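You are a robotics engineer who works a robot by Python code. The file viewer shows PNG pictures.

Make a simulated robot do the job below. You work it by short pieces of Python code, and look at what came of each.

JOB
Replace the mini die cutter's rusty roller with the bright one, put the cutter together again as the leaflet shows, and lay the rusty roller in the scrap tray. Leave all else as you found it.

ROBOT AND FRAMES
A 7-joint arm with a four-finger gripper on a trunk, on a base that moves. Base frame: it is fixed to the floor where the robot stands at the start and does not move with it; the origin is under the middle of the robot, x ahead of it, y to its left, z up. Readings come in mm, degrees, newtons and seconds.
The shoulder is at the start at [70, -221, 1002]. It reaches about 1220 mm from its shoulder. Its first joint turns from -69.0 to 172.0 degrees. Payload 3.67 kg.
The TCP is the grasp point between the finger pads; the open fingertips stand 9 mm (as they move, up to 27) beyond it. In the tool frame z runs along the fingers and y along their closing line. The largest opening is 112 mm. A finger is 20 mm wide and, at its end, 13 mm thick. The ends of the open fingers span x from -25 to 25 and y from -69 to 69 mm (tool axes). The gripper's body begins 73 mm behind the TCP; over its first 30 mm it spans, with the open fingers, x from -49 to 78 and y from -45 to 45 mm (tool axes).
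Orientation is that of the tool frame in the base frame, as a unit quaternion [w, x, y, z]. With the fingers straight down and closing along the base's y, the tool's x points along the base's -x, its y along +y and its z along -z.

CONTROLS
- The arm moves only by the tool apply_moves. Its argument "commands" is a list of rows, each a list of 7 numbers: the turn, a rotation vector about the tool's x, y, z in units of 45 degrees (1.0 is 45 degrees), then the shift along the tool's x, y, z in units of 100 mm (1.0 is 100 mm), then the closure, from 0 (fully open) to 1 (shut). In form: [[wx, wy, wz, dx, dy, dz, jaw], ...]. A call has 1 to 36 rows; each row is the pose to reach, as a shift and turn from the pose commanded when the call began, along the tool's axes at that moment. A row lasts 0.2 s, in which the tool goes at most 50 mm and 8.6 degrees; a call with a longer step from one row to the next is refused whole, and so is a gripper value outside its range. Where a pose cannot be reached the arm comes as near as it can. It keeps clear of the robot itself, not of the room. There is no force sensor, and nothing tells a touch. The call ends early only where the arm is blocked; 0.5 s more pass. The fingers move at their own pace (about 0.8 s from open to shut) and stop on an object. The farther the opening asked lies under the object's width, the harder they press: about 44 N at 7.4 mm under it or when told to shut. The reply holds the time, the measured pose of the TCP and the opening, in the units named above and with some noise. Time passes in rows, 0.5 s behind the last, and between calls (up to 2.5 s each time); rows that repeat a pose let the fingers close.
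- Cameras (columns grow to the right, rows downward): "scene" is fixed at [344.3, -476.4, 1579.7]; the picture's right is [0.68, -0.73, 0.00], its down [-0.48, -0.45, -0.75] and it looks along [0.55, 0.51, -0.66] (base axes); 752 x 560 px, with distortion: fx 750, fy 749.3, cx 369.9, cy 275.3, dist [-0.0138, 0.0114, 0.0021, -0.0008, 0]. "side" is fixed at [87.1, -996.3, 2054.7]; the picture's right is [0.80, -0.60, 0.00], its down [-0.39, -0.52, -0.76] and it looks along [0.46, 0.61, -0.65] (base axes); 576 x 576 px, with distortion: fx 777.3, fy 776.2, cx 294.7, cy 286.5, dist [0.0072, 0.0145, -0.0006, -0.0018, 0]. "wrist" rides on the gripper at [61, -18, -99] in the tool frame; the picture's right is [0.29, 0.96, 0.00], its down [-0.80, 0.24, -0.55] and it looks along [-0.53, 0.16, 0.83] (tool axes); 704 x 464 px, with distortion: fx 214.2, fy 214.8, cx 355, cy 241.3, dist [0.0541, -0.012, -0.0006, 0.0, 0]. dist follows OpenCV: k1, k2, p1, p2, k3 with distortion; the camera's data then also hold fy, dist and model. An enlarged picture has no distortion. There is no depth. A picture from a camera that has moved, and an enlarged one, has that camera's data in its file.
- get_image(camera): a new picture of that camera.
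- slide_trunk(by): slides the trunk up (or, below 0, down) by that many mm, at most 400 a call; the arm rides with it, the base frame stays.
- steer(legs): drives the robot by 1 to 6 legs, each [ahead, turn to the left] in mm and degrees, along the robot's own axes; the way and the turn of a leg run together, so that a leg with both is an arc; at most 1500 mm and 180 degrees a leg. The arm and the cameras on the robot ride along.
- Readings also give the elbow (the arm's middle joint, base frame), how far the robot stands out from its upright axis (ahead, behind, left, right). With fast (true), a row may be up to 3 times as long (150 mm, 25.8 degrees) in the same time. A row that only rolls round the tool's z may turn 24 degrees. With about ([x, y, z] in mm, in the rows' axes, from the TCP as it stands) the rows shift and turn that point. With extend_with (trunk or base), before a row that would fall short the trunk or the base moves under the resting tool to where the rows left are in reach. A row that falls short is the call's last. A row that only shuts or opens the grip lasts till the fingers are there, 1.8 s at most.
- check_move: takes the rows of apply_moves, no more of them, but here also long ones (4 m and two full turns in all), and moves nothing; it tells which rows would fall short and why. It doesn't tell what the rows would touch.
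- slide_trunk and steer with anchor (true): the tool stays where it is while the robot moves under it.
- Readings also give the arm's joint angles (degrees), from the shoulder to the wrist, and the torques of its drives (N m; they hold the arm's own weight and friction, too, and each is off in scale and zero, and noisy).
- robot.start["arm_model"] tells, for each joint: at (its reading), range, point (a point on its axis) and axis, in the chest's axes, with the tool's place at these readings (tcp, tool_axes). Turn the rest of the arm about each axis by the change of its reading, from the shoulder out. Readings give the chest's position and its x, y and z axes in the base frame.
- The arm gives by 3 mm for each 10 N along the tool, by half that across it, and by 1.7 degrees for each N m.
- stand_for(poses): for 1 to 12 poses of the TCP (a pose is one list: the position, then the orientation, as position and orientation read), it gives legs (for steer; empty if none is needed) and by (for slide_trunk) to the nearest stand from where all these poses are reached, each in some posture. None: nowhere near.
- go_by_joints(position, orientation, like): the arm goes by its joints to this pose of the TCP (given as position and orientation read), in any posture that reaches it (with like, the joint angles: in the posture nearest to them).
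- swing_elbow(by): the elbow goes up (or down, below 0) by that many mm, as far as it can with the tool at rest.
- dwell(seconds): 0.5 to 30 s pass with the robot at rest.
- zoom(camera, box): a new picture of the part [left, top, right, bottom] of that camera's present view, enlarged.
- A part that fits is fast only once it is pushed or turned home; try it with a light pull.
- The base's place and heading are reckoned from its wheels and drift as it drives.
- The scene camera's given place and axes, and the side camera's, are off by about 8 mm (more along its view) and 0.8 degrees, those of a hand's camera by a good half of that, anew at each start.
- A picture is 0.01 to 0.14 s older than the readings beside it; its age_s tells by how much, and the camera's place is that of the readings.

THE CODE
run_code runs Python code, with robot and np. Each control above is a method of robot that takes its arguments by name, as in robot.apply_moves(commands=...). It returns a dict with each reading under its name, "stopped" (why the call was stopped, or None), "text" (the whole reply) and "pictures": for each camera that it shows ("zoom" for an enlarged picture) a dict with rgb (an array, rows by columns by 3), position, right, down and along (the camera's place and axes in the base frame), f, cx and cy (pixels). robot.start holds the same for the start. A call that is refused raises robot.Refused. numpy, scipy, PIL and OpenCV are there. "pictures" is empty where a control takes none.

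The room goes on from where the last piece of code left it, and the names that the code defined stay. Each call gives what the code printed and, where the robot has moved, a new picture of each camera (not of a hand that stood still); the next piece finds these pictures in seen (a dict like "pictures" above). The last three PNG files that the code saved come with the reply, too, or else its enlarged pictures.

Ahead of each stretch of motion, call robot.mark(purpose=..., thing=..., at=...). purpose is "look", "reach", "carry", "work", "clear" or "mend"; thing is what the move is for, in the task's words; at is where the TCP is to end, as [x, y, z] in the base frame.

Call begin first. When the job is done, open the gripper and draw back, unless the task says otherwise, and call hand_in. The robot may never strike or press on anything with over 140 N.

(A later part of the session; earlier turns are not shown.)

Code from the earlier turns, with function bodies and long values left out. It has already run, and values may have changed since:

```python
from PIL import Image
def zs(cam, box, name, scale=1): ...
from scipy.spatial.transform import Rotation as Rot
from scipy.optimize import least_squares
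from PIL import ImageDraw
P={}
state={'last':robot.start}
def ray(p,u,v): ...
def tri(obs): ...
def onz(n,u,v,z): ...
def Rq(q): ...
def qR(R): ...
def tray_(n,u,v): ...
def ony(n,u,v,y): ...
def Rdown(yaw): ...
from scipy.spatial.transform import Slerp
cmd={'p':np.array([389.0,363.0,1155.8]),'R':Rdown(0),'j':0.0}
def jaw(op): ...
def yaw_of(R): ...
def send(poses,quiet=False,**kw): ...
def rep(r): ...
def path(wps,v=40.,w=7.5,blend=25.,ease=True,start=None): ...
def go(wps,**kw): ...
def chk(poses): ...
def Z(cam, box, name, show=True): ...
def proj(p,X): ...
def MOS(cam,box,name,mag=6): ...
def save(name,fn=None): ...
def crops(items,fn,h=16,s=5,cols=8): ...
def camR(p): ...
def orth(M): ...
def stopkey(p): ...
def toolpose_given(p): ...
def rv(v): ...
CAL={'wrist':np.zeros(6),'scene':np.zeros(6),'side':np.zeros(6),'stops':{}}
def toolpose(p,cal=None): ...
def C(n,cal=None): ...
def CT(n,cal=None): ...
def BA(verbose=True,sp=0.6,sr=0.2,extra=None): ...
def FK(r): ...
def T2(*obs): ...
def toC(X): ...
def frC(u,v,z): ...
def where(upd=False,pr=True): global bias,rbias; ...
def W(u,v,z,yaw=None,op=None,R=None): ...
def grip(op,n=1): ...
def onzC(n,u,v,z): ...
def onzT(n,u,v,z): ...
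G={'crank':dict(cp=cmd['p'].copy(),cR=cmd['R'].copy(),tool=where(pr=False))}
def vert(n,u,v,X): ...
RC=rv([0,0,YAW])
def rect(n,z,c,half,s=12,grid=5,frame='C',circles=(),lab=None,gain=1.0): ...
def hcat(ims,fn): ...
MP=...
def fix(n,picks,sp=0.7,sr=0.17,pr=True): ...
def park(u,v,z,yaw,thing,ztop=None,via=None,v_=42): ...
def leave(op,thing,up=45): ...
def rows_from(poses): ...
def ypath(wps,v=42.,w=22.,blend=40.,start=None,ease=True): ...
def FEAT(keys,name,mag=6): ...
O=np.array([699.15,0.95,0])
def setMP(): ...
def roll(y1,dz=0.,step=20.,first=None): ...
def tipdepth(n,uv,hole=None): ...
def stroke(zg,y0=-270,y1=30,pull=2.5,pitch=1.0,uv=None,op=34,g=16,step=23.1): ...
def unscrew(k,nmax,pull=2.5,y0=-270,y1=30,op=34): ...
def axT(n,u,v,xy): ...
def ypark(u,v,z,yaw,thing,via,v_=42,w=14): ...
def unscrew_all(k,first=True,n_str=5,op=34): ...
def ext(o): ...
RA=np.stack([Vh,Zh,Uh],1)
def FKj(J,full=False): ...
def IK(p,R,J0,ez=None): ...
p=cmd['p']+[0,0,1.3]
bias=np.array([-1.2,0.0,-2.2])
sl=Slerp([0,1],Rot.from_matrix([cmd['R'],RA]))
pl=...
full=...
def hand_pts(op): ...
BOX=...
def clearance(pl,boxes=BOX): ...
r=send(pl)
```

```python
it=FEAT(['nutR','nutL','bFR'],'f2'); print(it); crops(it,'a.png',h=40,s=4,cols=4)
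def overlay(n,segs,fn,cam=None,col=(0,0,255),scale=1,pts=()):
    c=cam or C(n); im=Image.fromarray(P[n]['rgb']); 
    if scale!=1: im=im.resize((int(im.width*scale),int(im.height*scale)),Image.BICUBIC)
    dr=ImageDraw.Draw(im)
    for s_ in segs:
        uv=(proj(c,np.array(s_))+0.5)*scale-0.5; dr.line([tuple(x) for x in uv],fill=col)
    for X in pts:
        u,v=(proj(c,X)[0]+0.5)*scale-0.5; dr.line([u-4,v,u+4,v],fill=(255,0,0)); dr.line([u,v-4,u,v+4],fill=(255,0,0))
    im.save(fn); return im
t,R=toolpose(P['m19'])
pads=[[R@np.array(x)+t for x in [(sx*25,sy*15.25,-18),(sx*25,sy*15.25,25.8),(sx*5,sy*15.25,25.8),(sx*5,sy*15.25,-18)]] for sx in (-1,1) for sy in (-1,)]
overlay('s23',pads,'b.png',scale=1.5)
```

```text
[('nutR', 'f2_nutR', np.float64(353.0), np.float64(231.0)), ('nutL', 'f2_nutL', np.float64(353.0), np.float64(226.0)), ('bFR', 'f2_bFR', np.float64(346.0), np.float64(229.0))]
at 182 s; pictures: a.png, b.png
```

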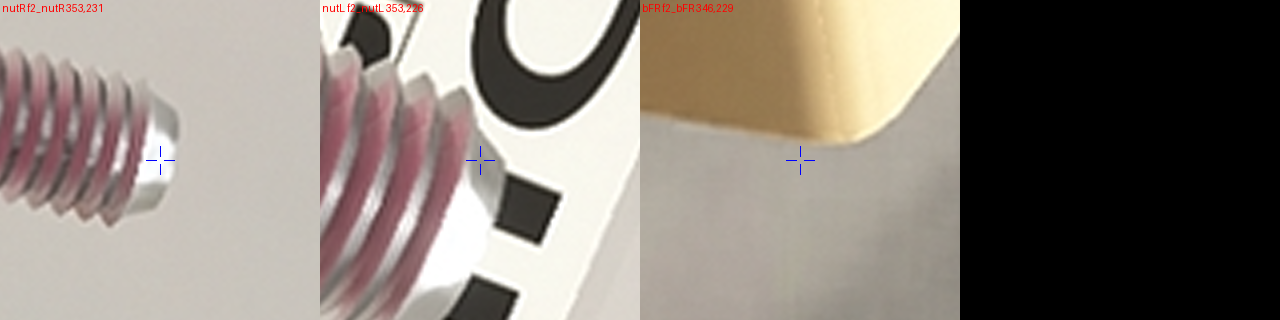

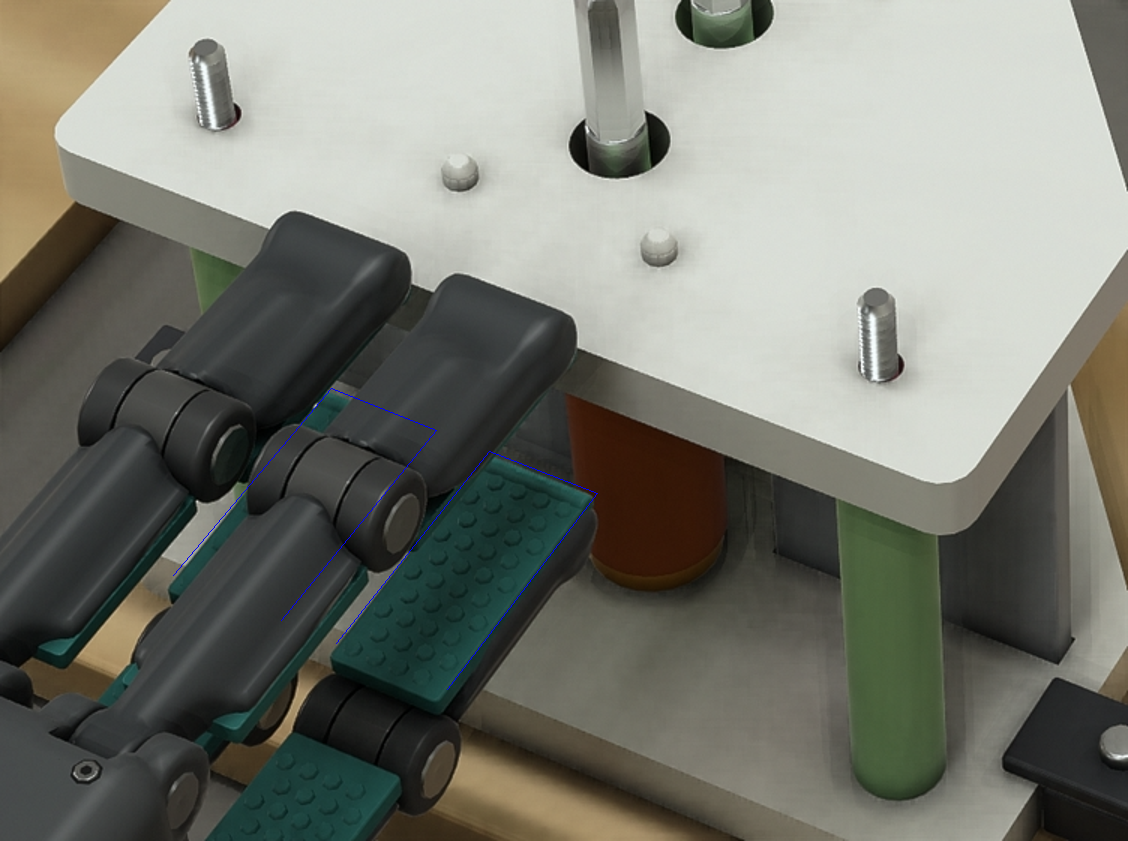

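```python
def fixm(picks,sp=0.9,sr=0.15,pr=True,extra=None):
    """picks: (feature, picture, u, v[, sigma]) of one stop"""
    n0=picks[0][1]; key=stopkey(P[n0])
    def res(x):
        CAL['stops'][key]=x; out=[]
        for k in picks:
            X=MP[k[0]] if isinstance(k[0],str) else k[0]
            out+=list((proj(C(k[1]),X)[0]-k[2:4])/(k[4] if len(k)>4 else 1.0))
        if extra: out+=list(extra(*toolpose(P[n0])))
        return np.array(out+list(x/[sp,sp,sp,sr,sr,sr]))
    s=least_squares(res,np.zeros(6),loss='soft_l1',f_scale=2.0); CAL['stops'][key]=s.x
    t,R=toolpose(P[n0])
    if pr: print('fix corr',s.x,'res',s.fun[:-6].round(1),'\n   tool C',toC(t),'rot dev C',RC.T@Rot.from_matrix(R@P[n0]['cR'].T).as_rotvec(degrees=True),'dev',t-P[n0]['cp'])
    return t,R
ex=lambda t,R: np.concatenate([(proj(C('s23'),R@np.array(x)+t)[0]-uv)/2.0 for x,uv in [((-25,-15.25,25.8),(395,333)),((-5,-15.25,25.8),(327,305))]])
t,R=fixm([('nutR','f2_nutR',355.5,230),('nutL','f2_nutL',352.5,242.5,1.5),('bFR','f2_bFR',358.5,225,3)],extra=ex)
overlay('m19',[[frC(-41.3,v,z) for v in (-80,80)] for z in (975,987)],'b.png')
```

```text
fix corr [-1.52  0.5  -0.84 -0.06 -0.03 -0.01] res [-0.5  1.1  0.6 -1.8  0.   0.3 -1.3  0.3 -3.3  0.2] 
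   tool C [-78.06   0.58 980.81] rot dev C [-0.3   0.1  -0.04] dev [-1.43  0.54 -2.39]
at 182 s; pictures: b.png
```

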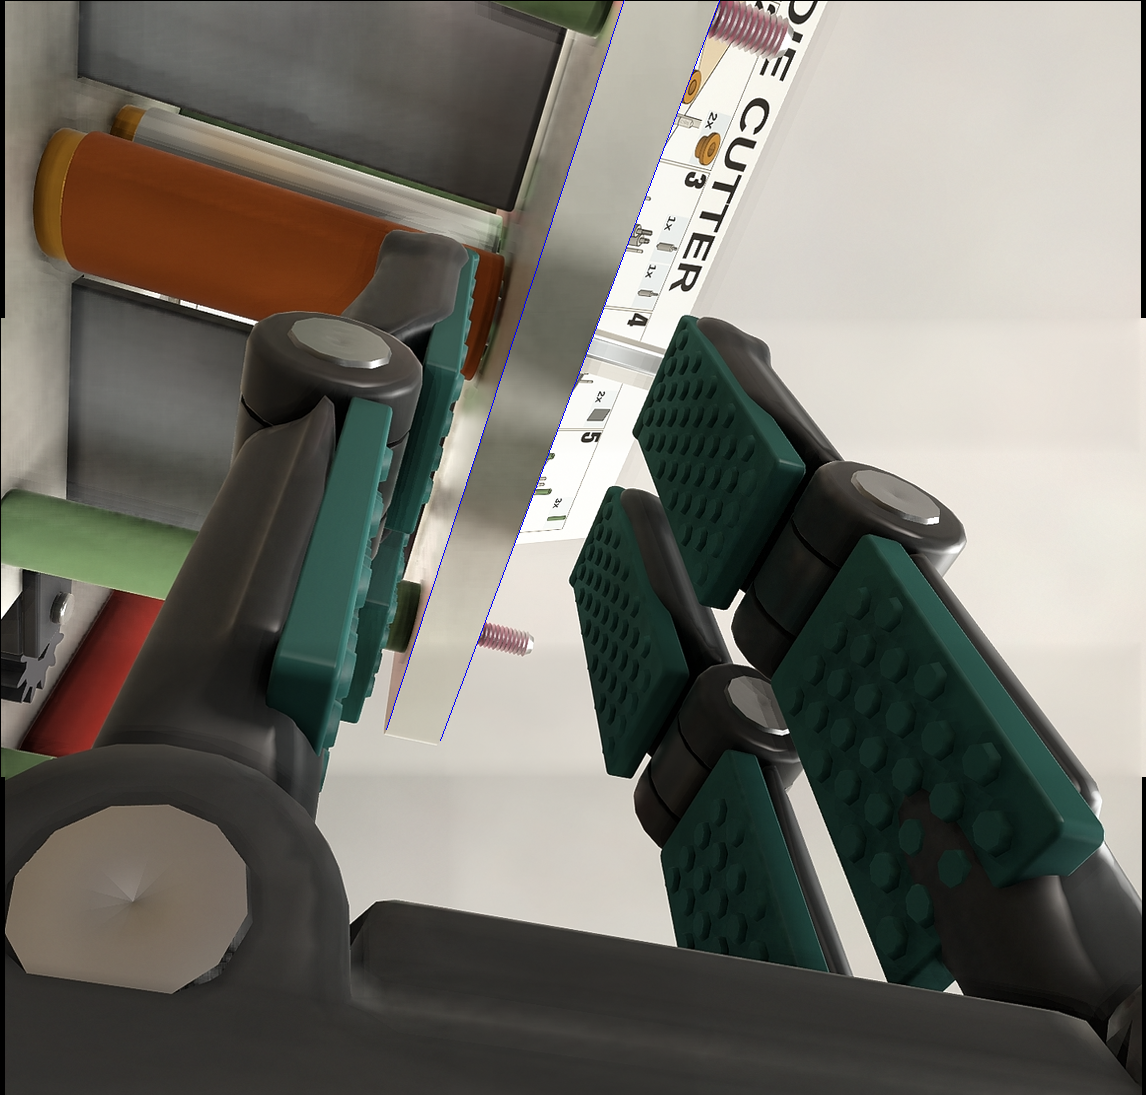

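```python
bias=t-cmd['p']; rbias=np.array([-0.25,0.0,-0.04])
pl=path([W(-73,-18.5,981,R=RA,op=28),W(-42,-18.5,981,R=RA,op=27)],v=14,blend=8)
r=send(pl); where()
Z('scene',[230,300,355,393],'s24'); MOS('wrist',[300,90,480,330],'m20',mag=5); save('m20')
```

```text
t 183.1 cmd [666.14 -29.92 983.39] yaw -180.0 | err [ 0.16 -0.98 -2.09] rot [-0.25  0.   -0.05] open 27.4 j 0.759
   J [46.7, 45.7, 102.4, 132.6, -32.7, 64.5, -5.5] T [25.04, 10.33, 13.8, 7.37, -1.16, -0.29, -0.56] elbow [359.0, -566.4, 960.3]
   tool C [-42.42 -19.17 982.51] yawC -30.58 tilt [57.3   0.01] | dev [-1.62 -0.23 -0.88] [-0.42  0.04 -0.03]
at 183 s; pictures: scene, wrist, side, s24.png, m20.png
```

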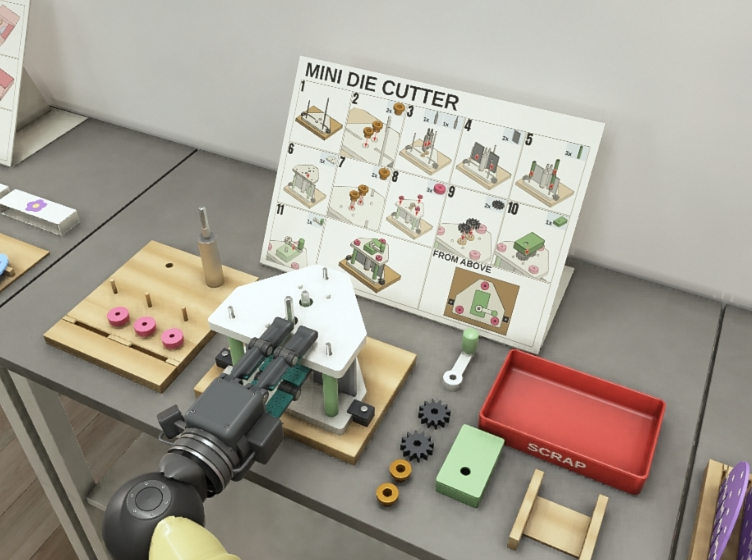

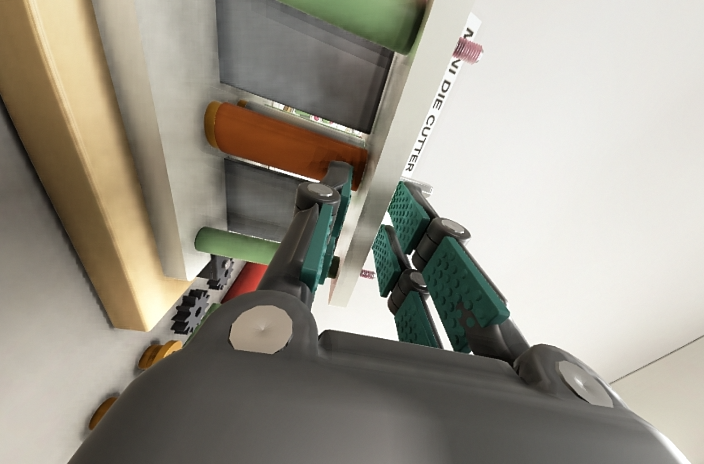

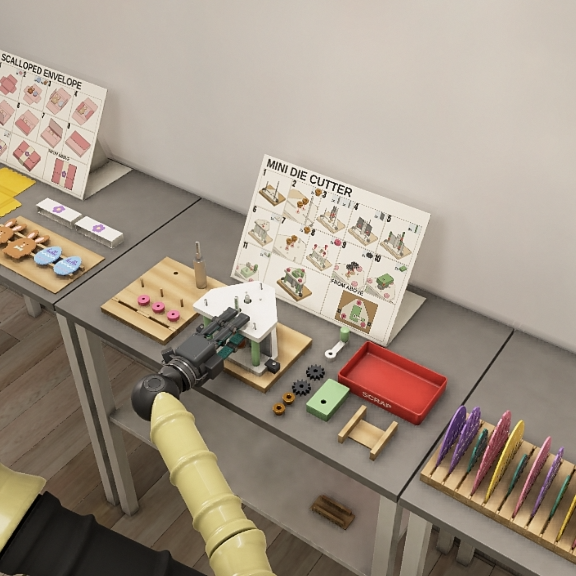

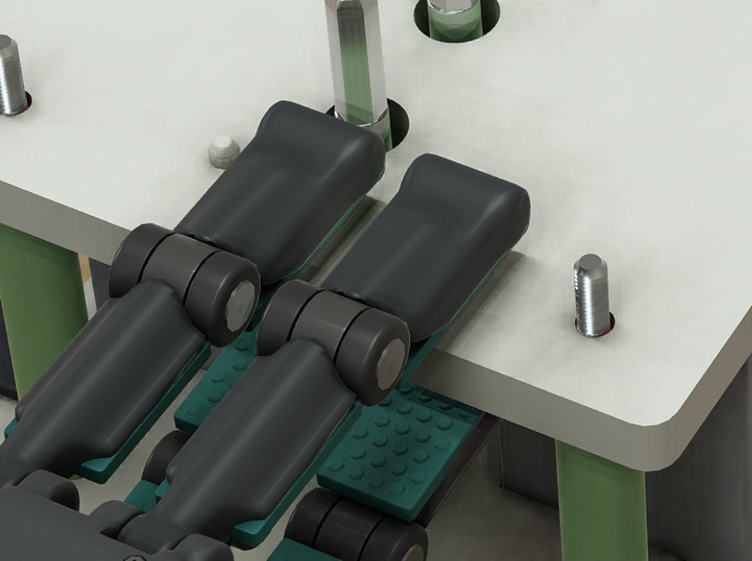

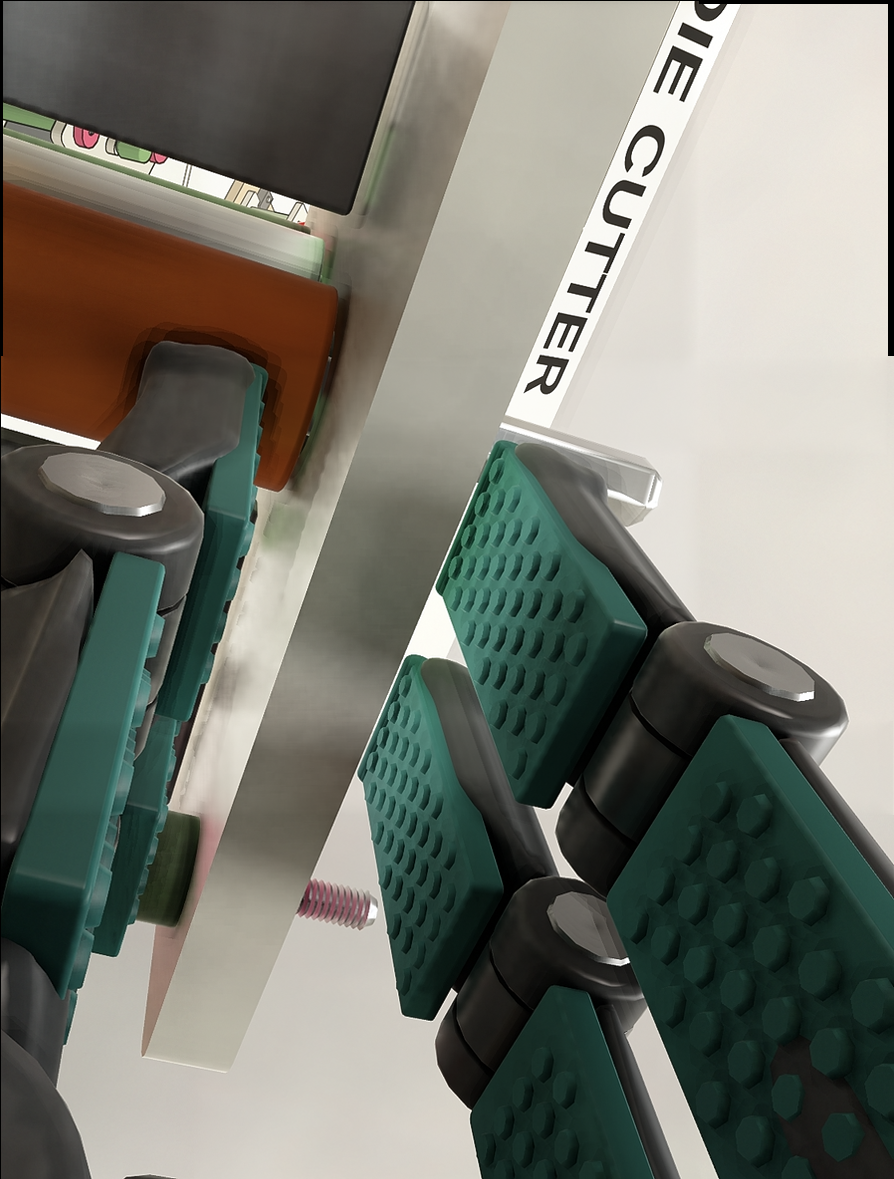

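```python
it=FEAT(['nutR','nutL','bFR'],'f3'); print(it); crops(it,'a.png',h=40,s=4,cols=4)
t,R=cmd['p']+bias,RA
pads=[[R@np.array(x)+t for x in [(sx*25,sy*13.7,-22),(sx*25,sy*13.7,25.8),(sx*5,sy*13.7,25.8),(sx*5,sy*13.7,-22),(sx*25,sy*13.7,-22)]] for sx in (-1,1) for sy in (-1,1)]
overlay('s24',pads,'b.png',scale=1.5)
```

```text
[('nutR', 'f3_nutR', np.float64(353.0), np.float64(231.0)), ('nutL', 'f3_nutL', np.float64(354.0), np.float64(227.0)), ('bFR', 'f3_bFR', np.float64(347.0), np.float64(229.0))]
at 183 s; pictures: a.png, b.png
```

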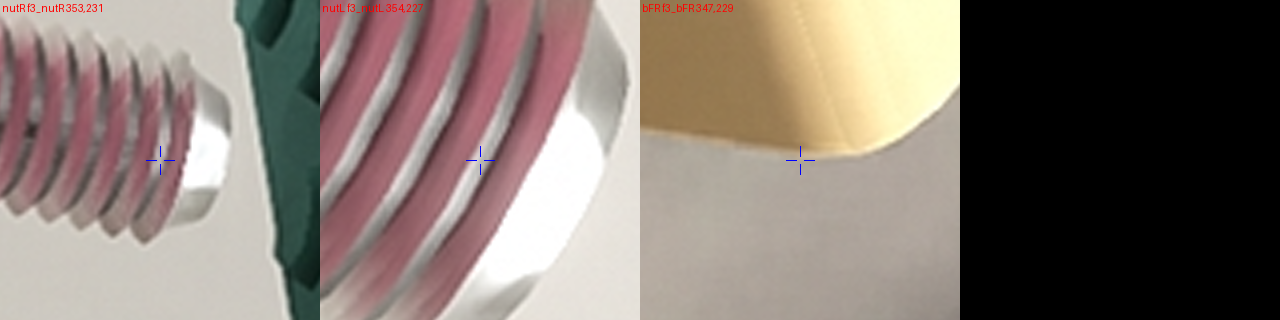

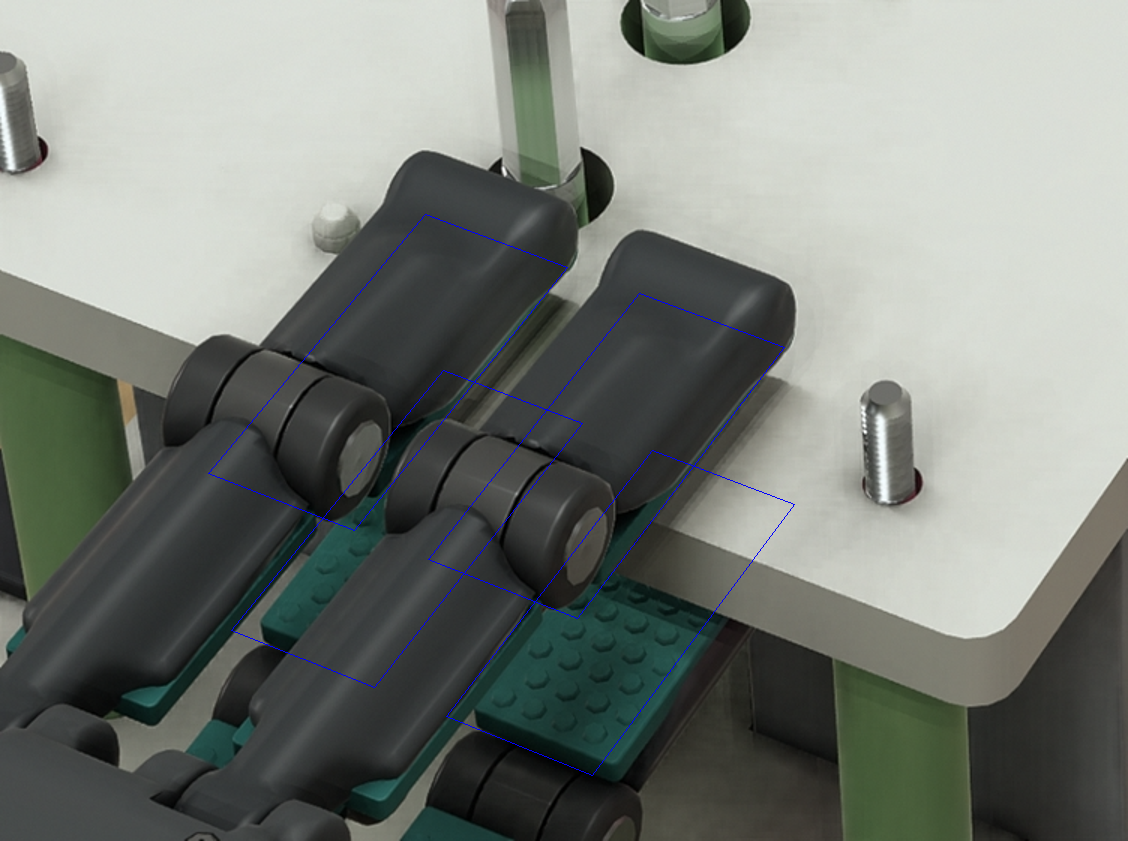

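```python
t,R=fixm([('nutR','f3_nutR',368.5,230.5),('nutL','f3_nutL',378,238,3),('bFR','f3_bFR',364.5,227,3)])
c=toC(t); assert abs(c[1]+18.5)<1.6
r=send(grip(0)); where()
G['plate']=dict(cp=cmd['p'].copy(),cR=cmd['R'].copy())
MOS('scene',[205,255,370,385],'s25'); save('s25'); MOS('wrist',[300,20,500,330],'m21',mag=4); save('m21')
```

```text
fix corr [-0.32 -0.41 -1.91 -0.08 -0.09  0.08] res [-0.7  0.4  0.1 -0.7  1.   0. ] 
   tool C [-42.84 -19.46 980.59] rot dev C [-0.49  0.1   0.05] dev [-1.94 -0.63 -2.8 ]
t 183.9 cmd [666.14 -29.92 983.39] yaw -180.0 | err [ 0.26 -1.28 -2.09] rot [-0.25  0.   -0.05] open 12.0 j 1.000
   J [46.7, 45.8, 102.4, 132.6, -32.6, 64.5, -5.5] T [24.73, 11.05, 13.71, 6.85, -1.07, -0.32, -0.49] elbow [359.0, -566.4, 960.3]
   tool C [-42.41 -19.56 982.52] yawC -46.02 tilt [57.3   0.03] | dev [-1.5  -0.6  -0.87] [-0.39  0.08 -0.01]
at 184 s; pictures: scene, wrist, side, s25.png, m21.png
```

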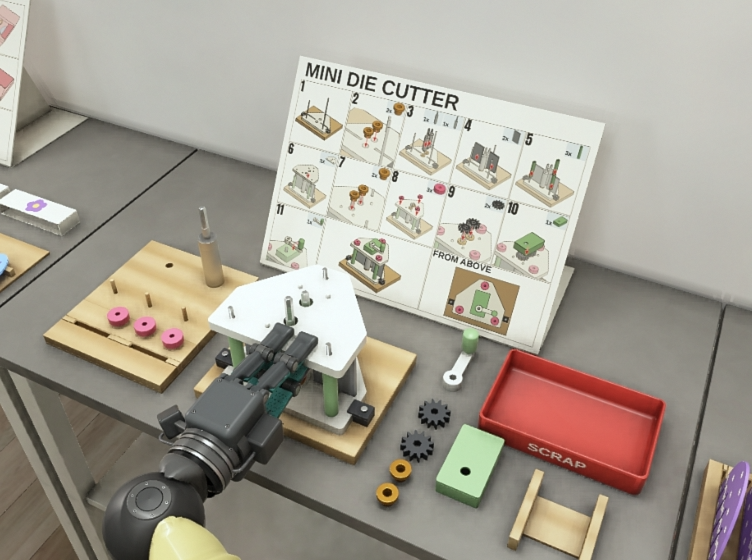

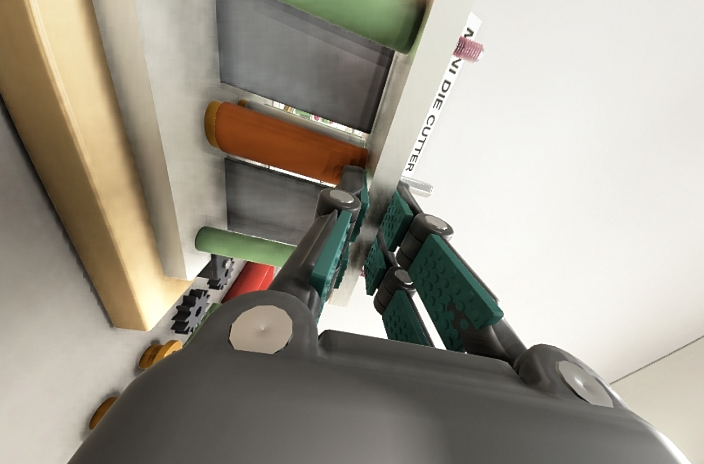

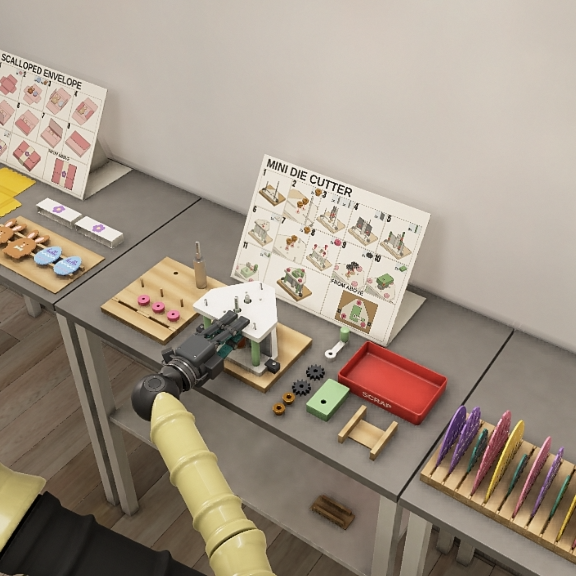

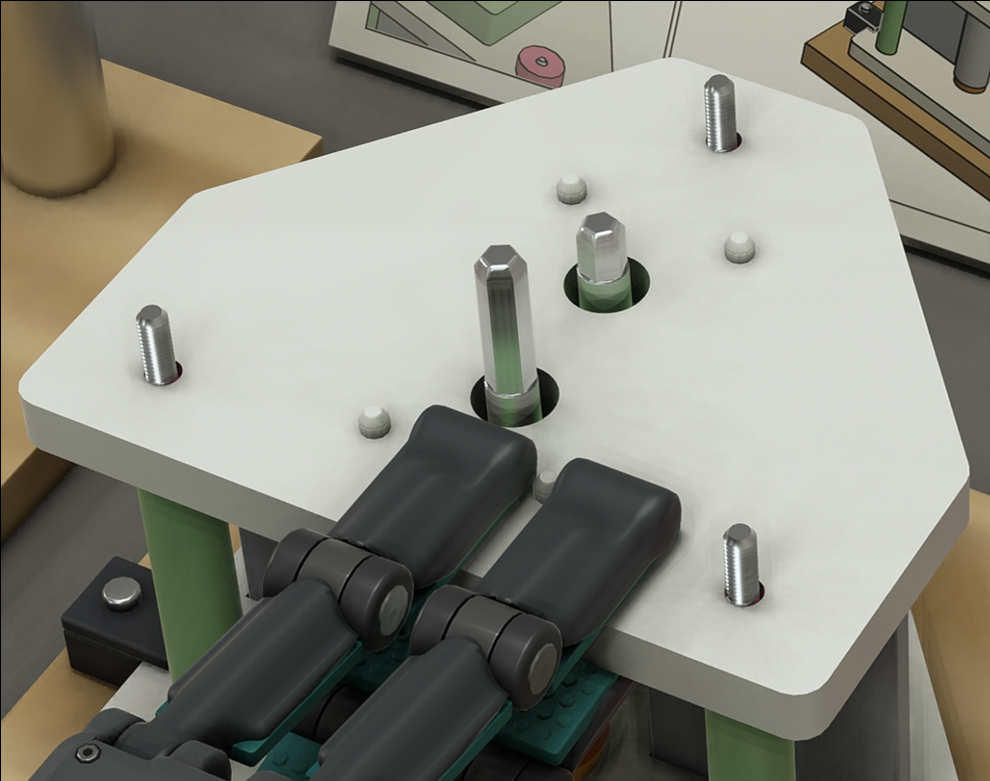

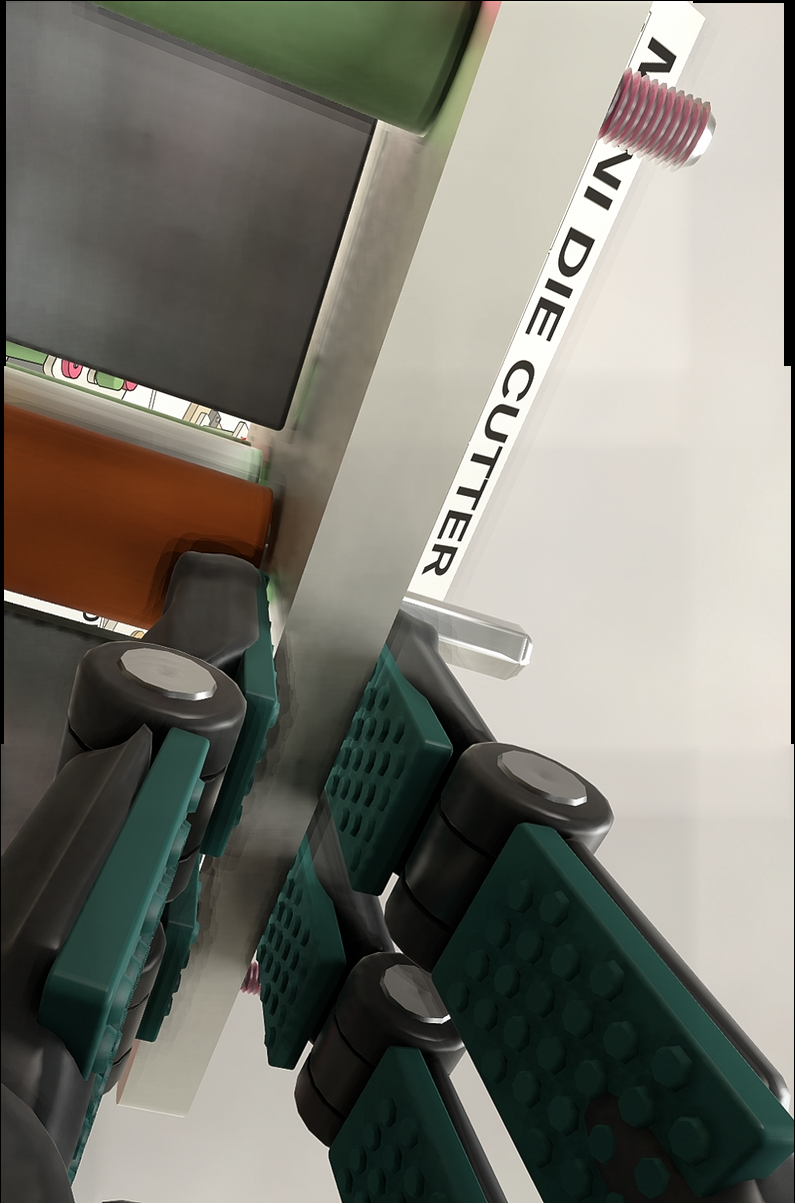

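```python
robot.mark(purpose='work',thing='top plate',at=list(cmd['p']+[0,0,60]))
r=go([(cmd['p']+[0,0,12],None,None)],v=3,ease=False); where()
MOS('scene',[205,245,370,385],'s26'); save('s26'); MOS('wrist',[300,20,500,330],'m22',mag=4); save('m22')
```

```text
t 185.1 cmd [666.14 -29.92 995.39] yaw -180.0 | err [-0.04 -1.18 -1.99] rot [-0.25  0.   -0.05] open 12.0 j 1.000
   J [47.7, 45.7, 102.6, 133.3, -31.3, 65.1, -6.1] T [26.23, 10.09, 15.51, 8.02, -1.72, -0.23, -0.55] elbow [362.6, -569.3, 968.5]
   tool C [-41.84 -17.63 993.05] yawC 19.03 tilt [57.3   0.05] | dev [-1.54  1.42 -2.33] [-0.33 -0.06  0.01]
at 185 s; pictures: scene, wrist, side, s26.png, m22.png
```

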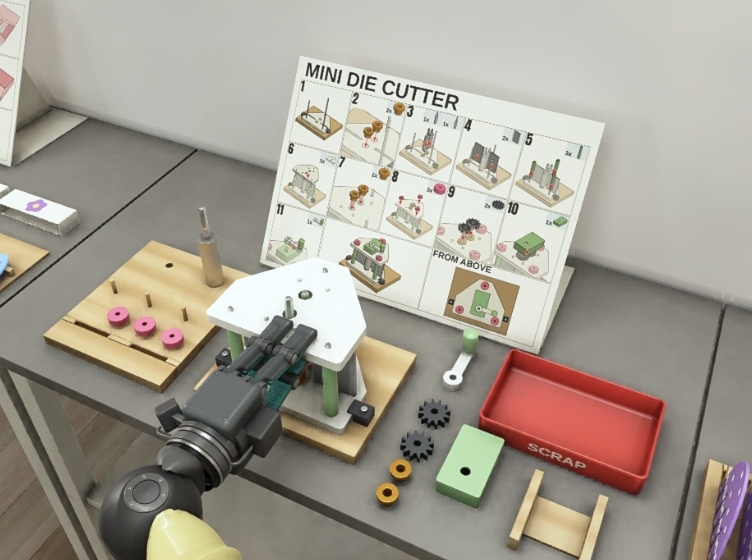

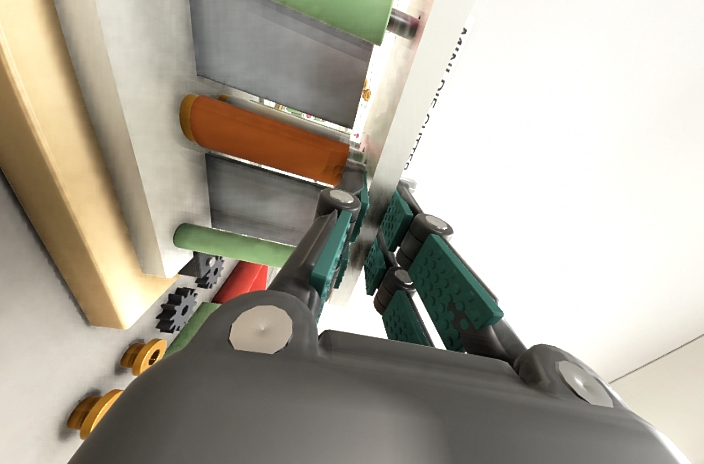

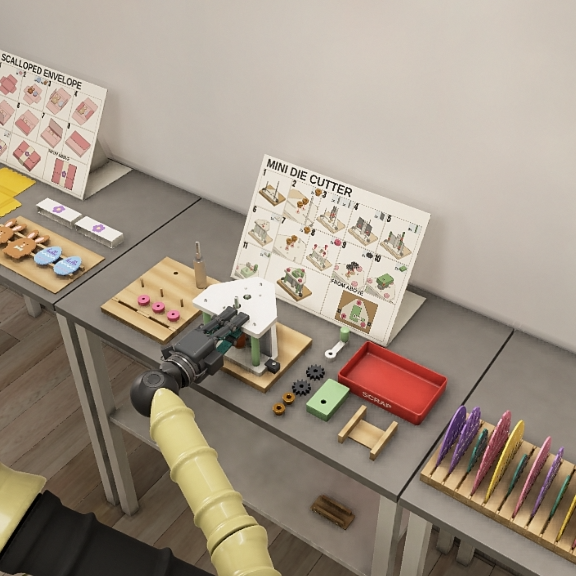

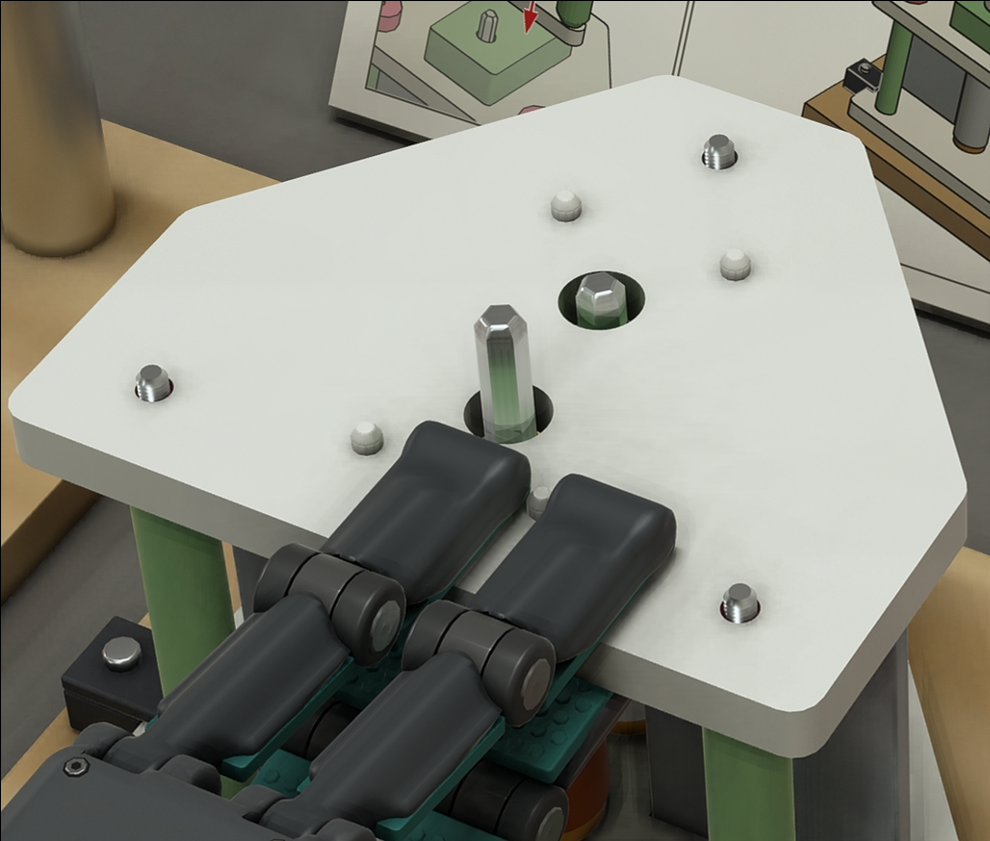

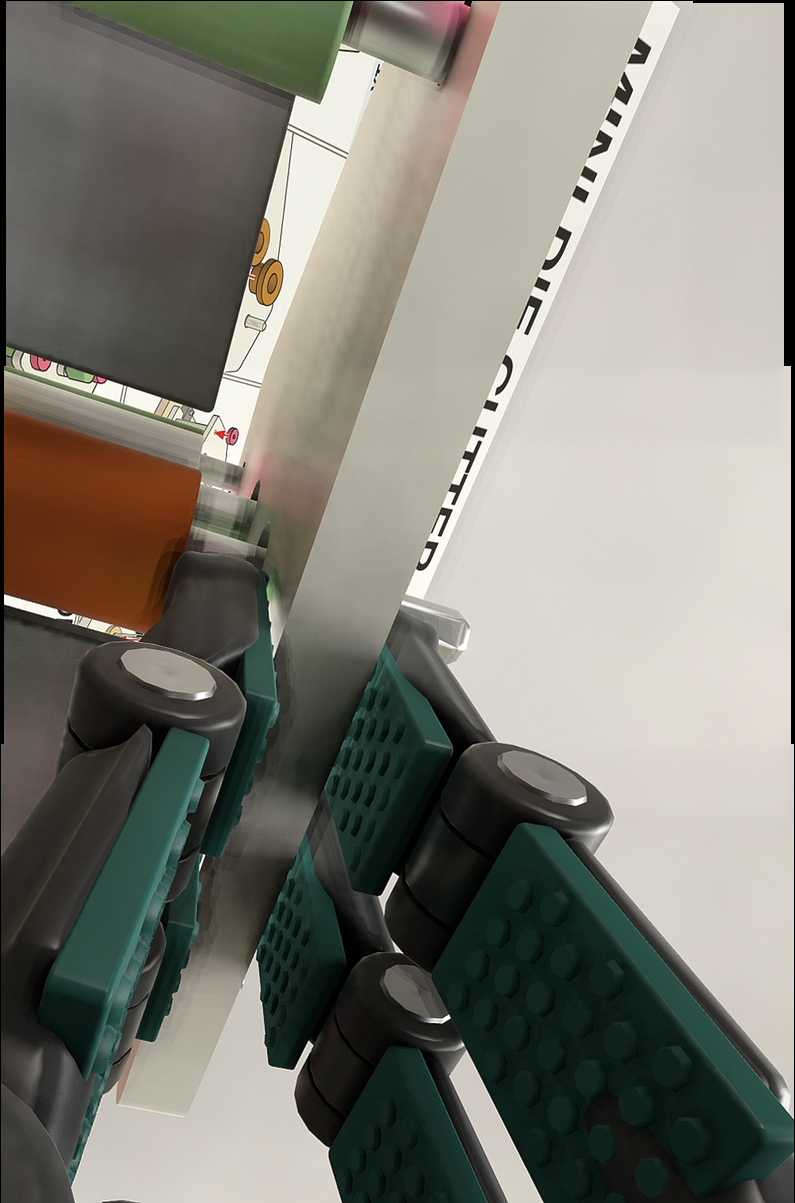

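```python
pl=path([(cmd['p']+[0,0,20],None,None)],v=5,ease=False); pl+=path([(cmd['p']+[0,0,48],None,None)],v=9.5,ease=False,start=pl[-1])
r=send(pl); where()
MOS('scene',[195,215,370,385],'s27'); save('s27'); MOS('wrist',[250,20,500,330],'m23',mag=4); save('m23')
```

```text
t 186.8 cmd [ 666.14  -29.92 1043.39] yaw -180.0 | err [-0.84 -0.28 -0.29] rot [-0.25  0.   -0.05] open 12.0 j 1.000
   J [51.7, 45.8, 104.3, 136.3, -24.9, 67.6, -9.2] T [26.17, 10.62, 15.18, 6.66, -1.64, -0.58, -0.43] elbow [377.4, -568.9, 990.7]
   tool C [ -41.87  -17.78 1042.12] yawC 92.58 tilt [57.3   0.09] | dev [-1.52  1.27 -1.27] [-0.23 -0.07  0.05]
at 187 s; pictures: scene, wrist, side, s27.png, m23.png
```

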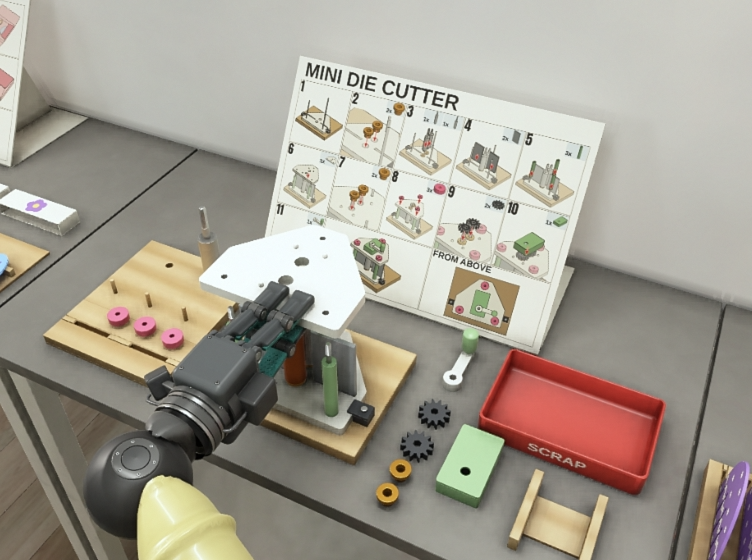

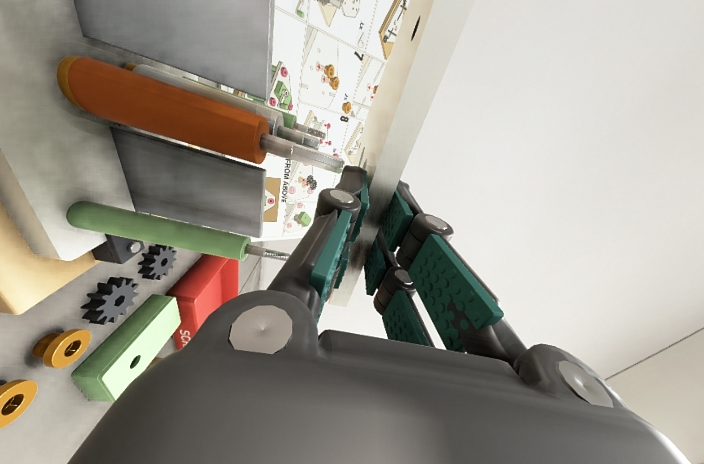

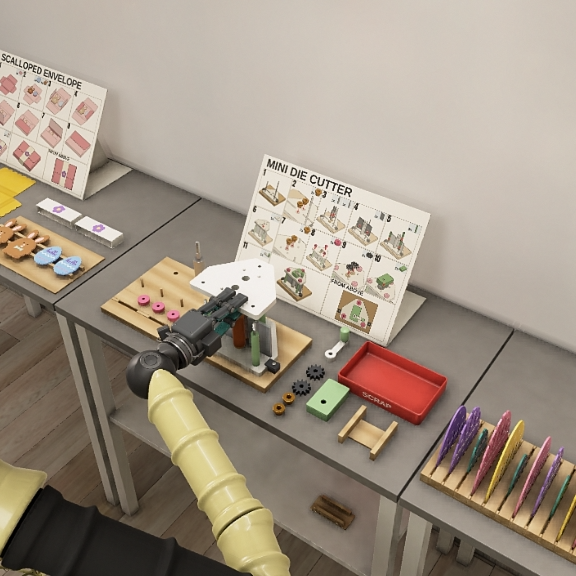

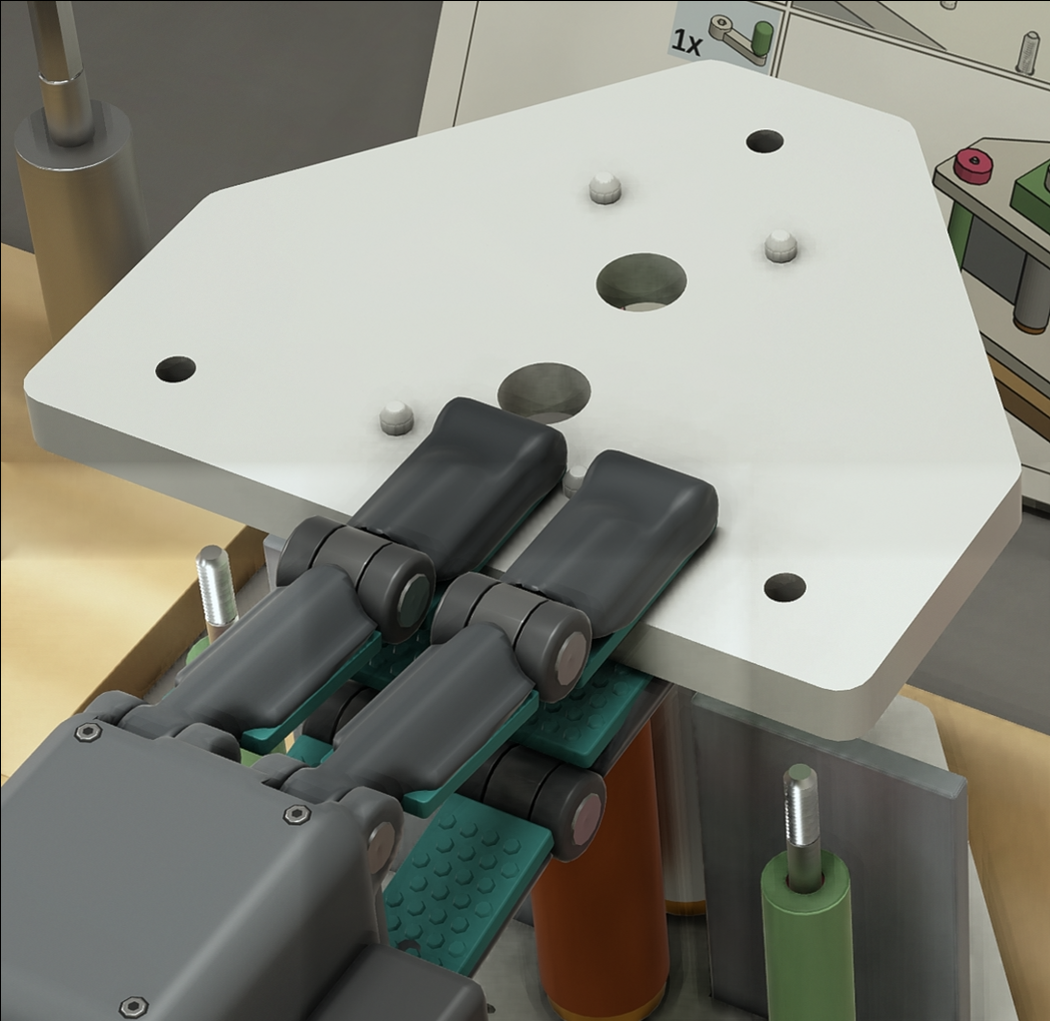

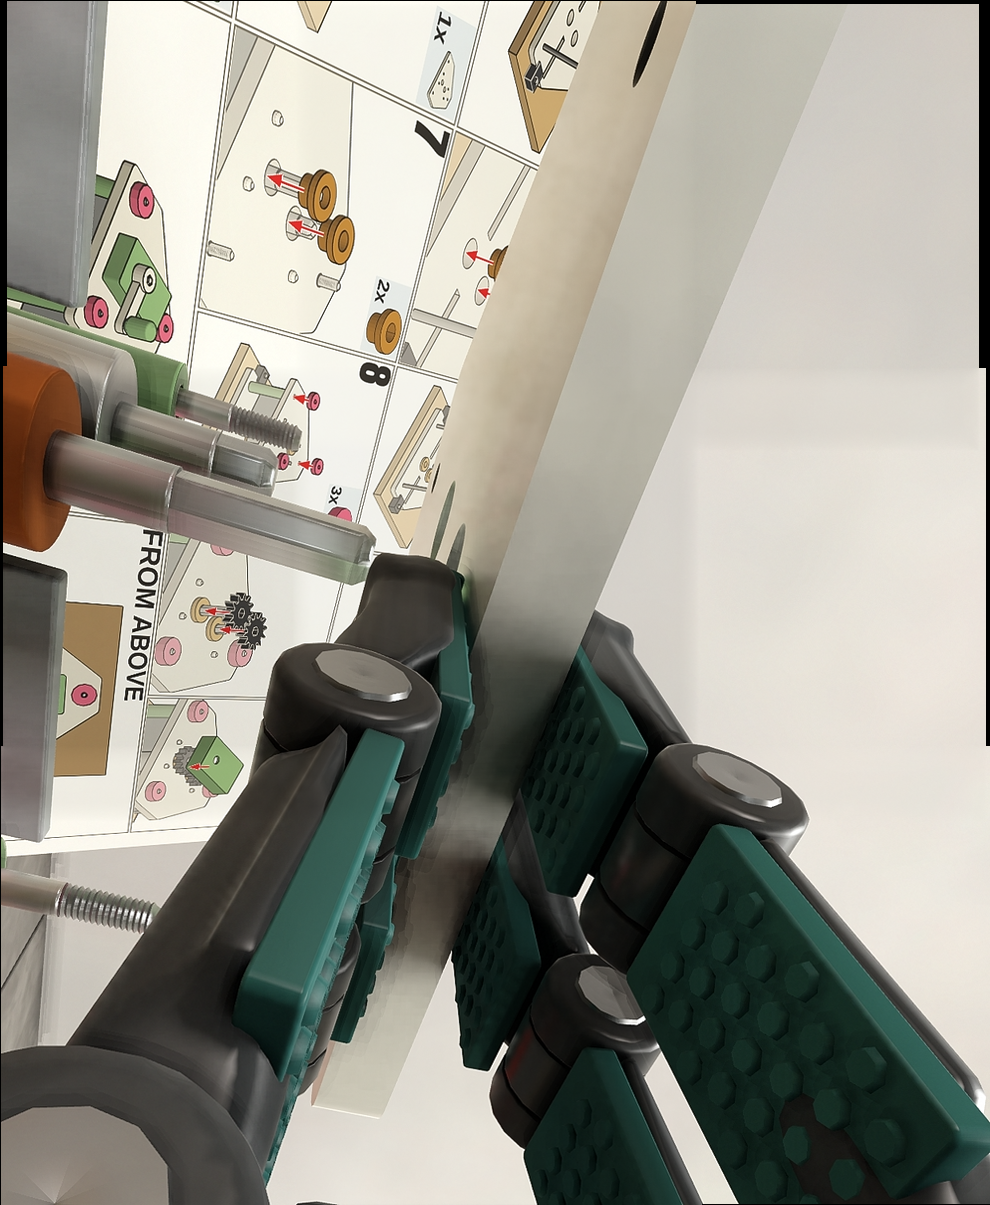

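```python
bias=np.array([-1.5,0.0,-2.3])
RAc=cmd['R'].copy()
def WR(u,v,z,op=None): return (frC(u,v,z)-bias,RAc,None if op is None else jaw(op))
pl=path([WR(-50,-120,1048),WR(-104,-345,1030),WR(-108,-362,950),WR(-108,-362,895)],v=32,blend=45)
print(len(pl),chk(pl))
robot.mark(purpose='carry',thing='top plate',at=list(frC(-108,-362,887.5)))
r=send(pl); where()
MOS('wrist',[220,20,500,330],'m24',mag=4); save('m24'); MOS('scene',[205,255,370,440],'s28'); save('s28')
```

```text
16 every row is in reach
t 190.5 cmd [ 707.16 -376.76  897.3 ] yaw -180.0 | err [-0.46 -0.34 -2.2 ] rot [-0.23 -0.11 -0.03] open 12.0 j 1.000
   J [34.3, 77.2, 110.6, 117.7, -66.6, 35.3, 44.9] T [17.99, 31.53, 17.01, 4.33, -0.49, 1.34, -0.53] elbow [164.6, -719.7, 1107.4]
   tool C [-107.83 -361.52  895.42] yawC 80.51 tilt [57.3   0.04] | dev [-1.49  0.51 -1.88] [-0.23 -0.11 -0.  ]
at 190 s; pictures: scene, wrist, side, m24.png, s28.png
```

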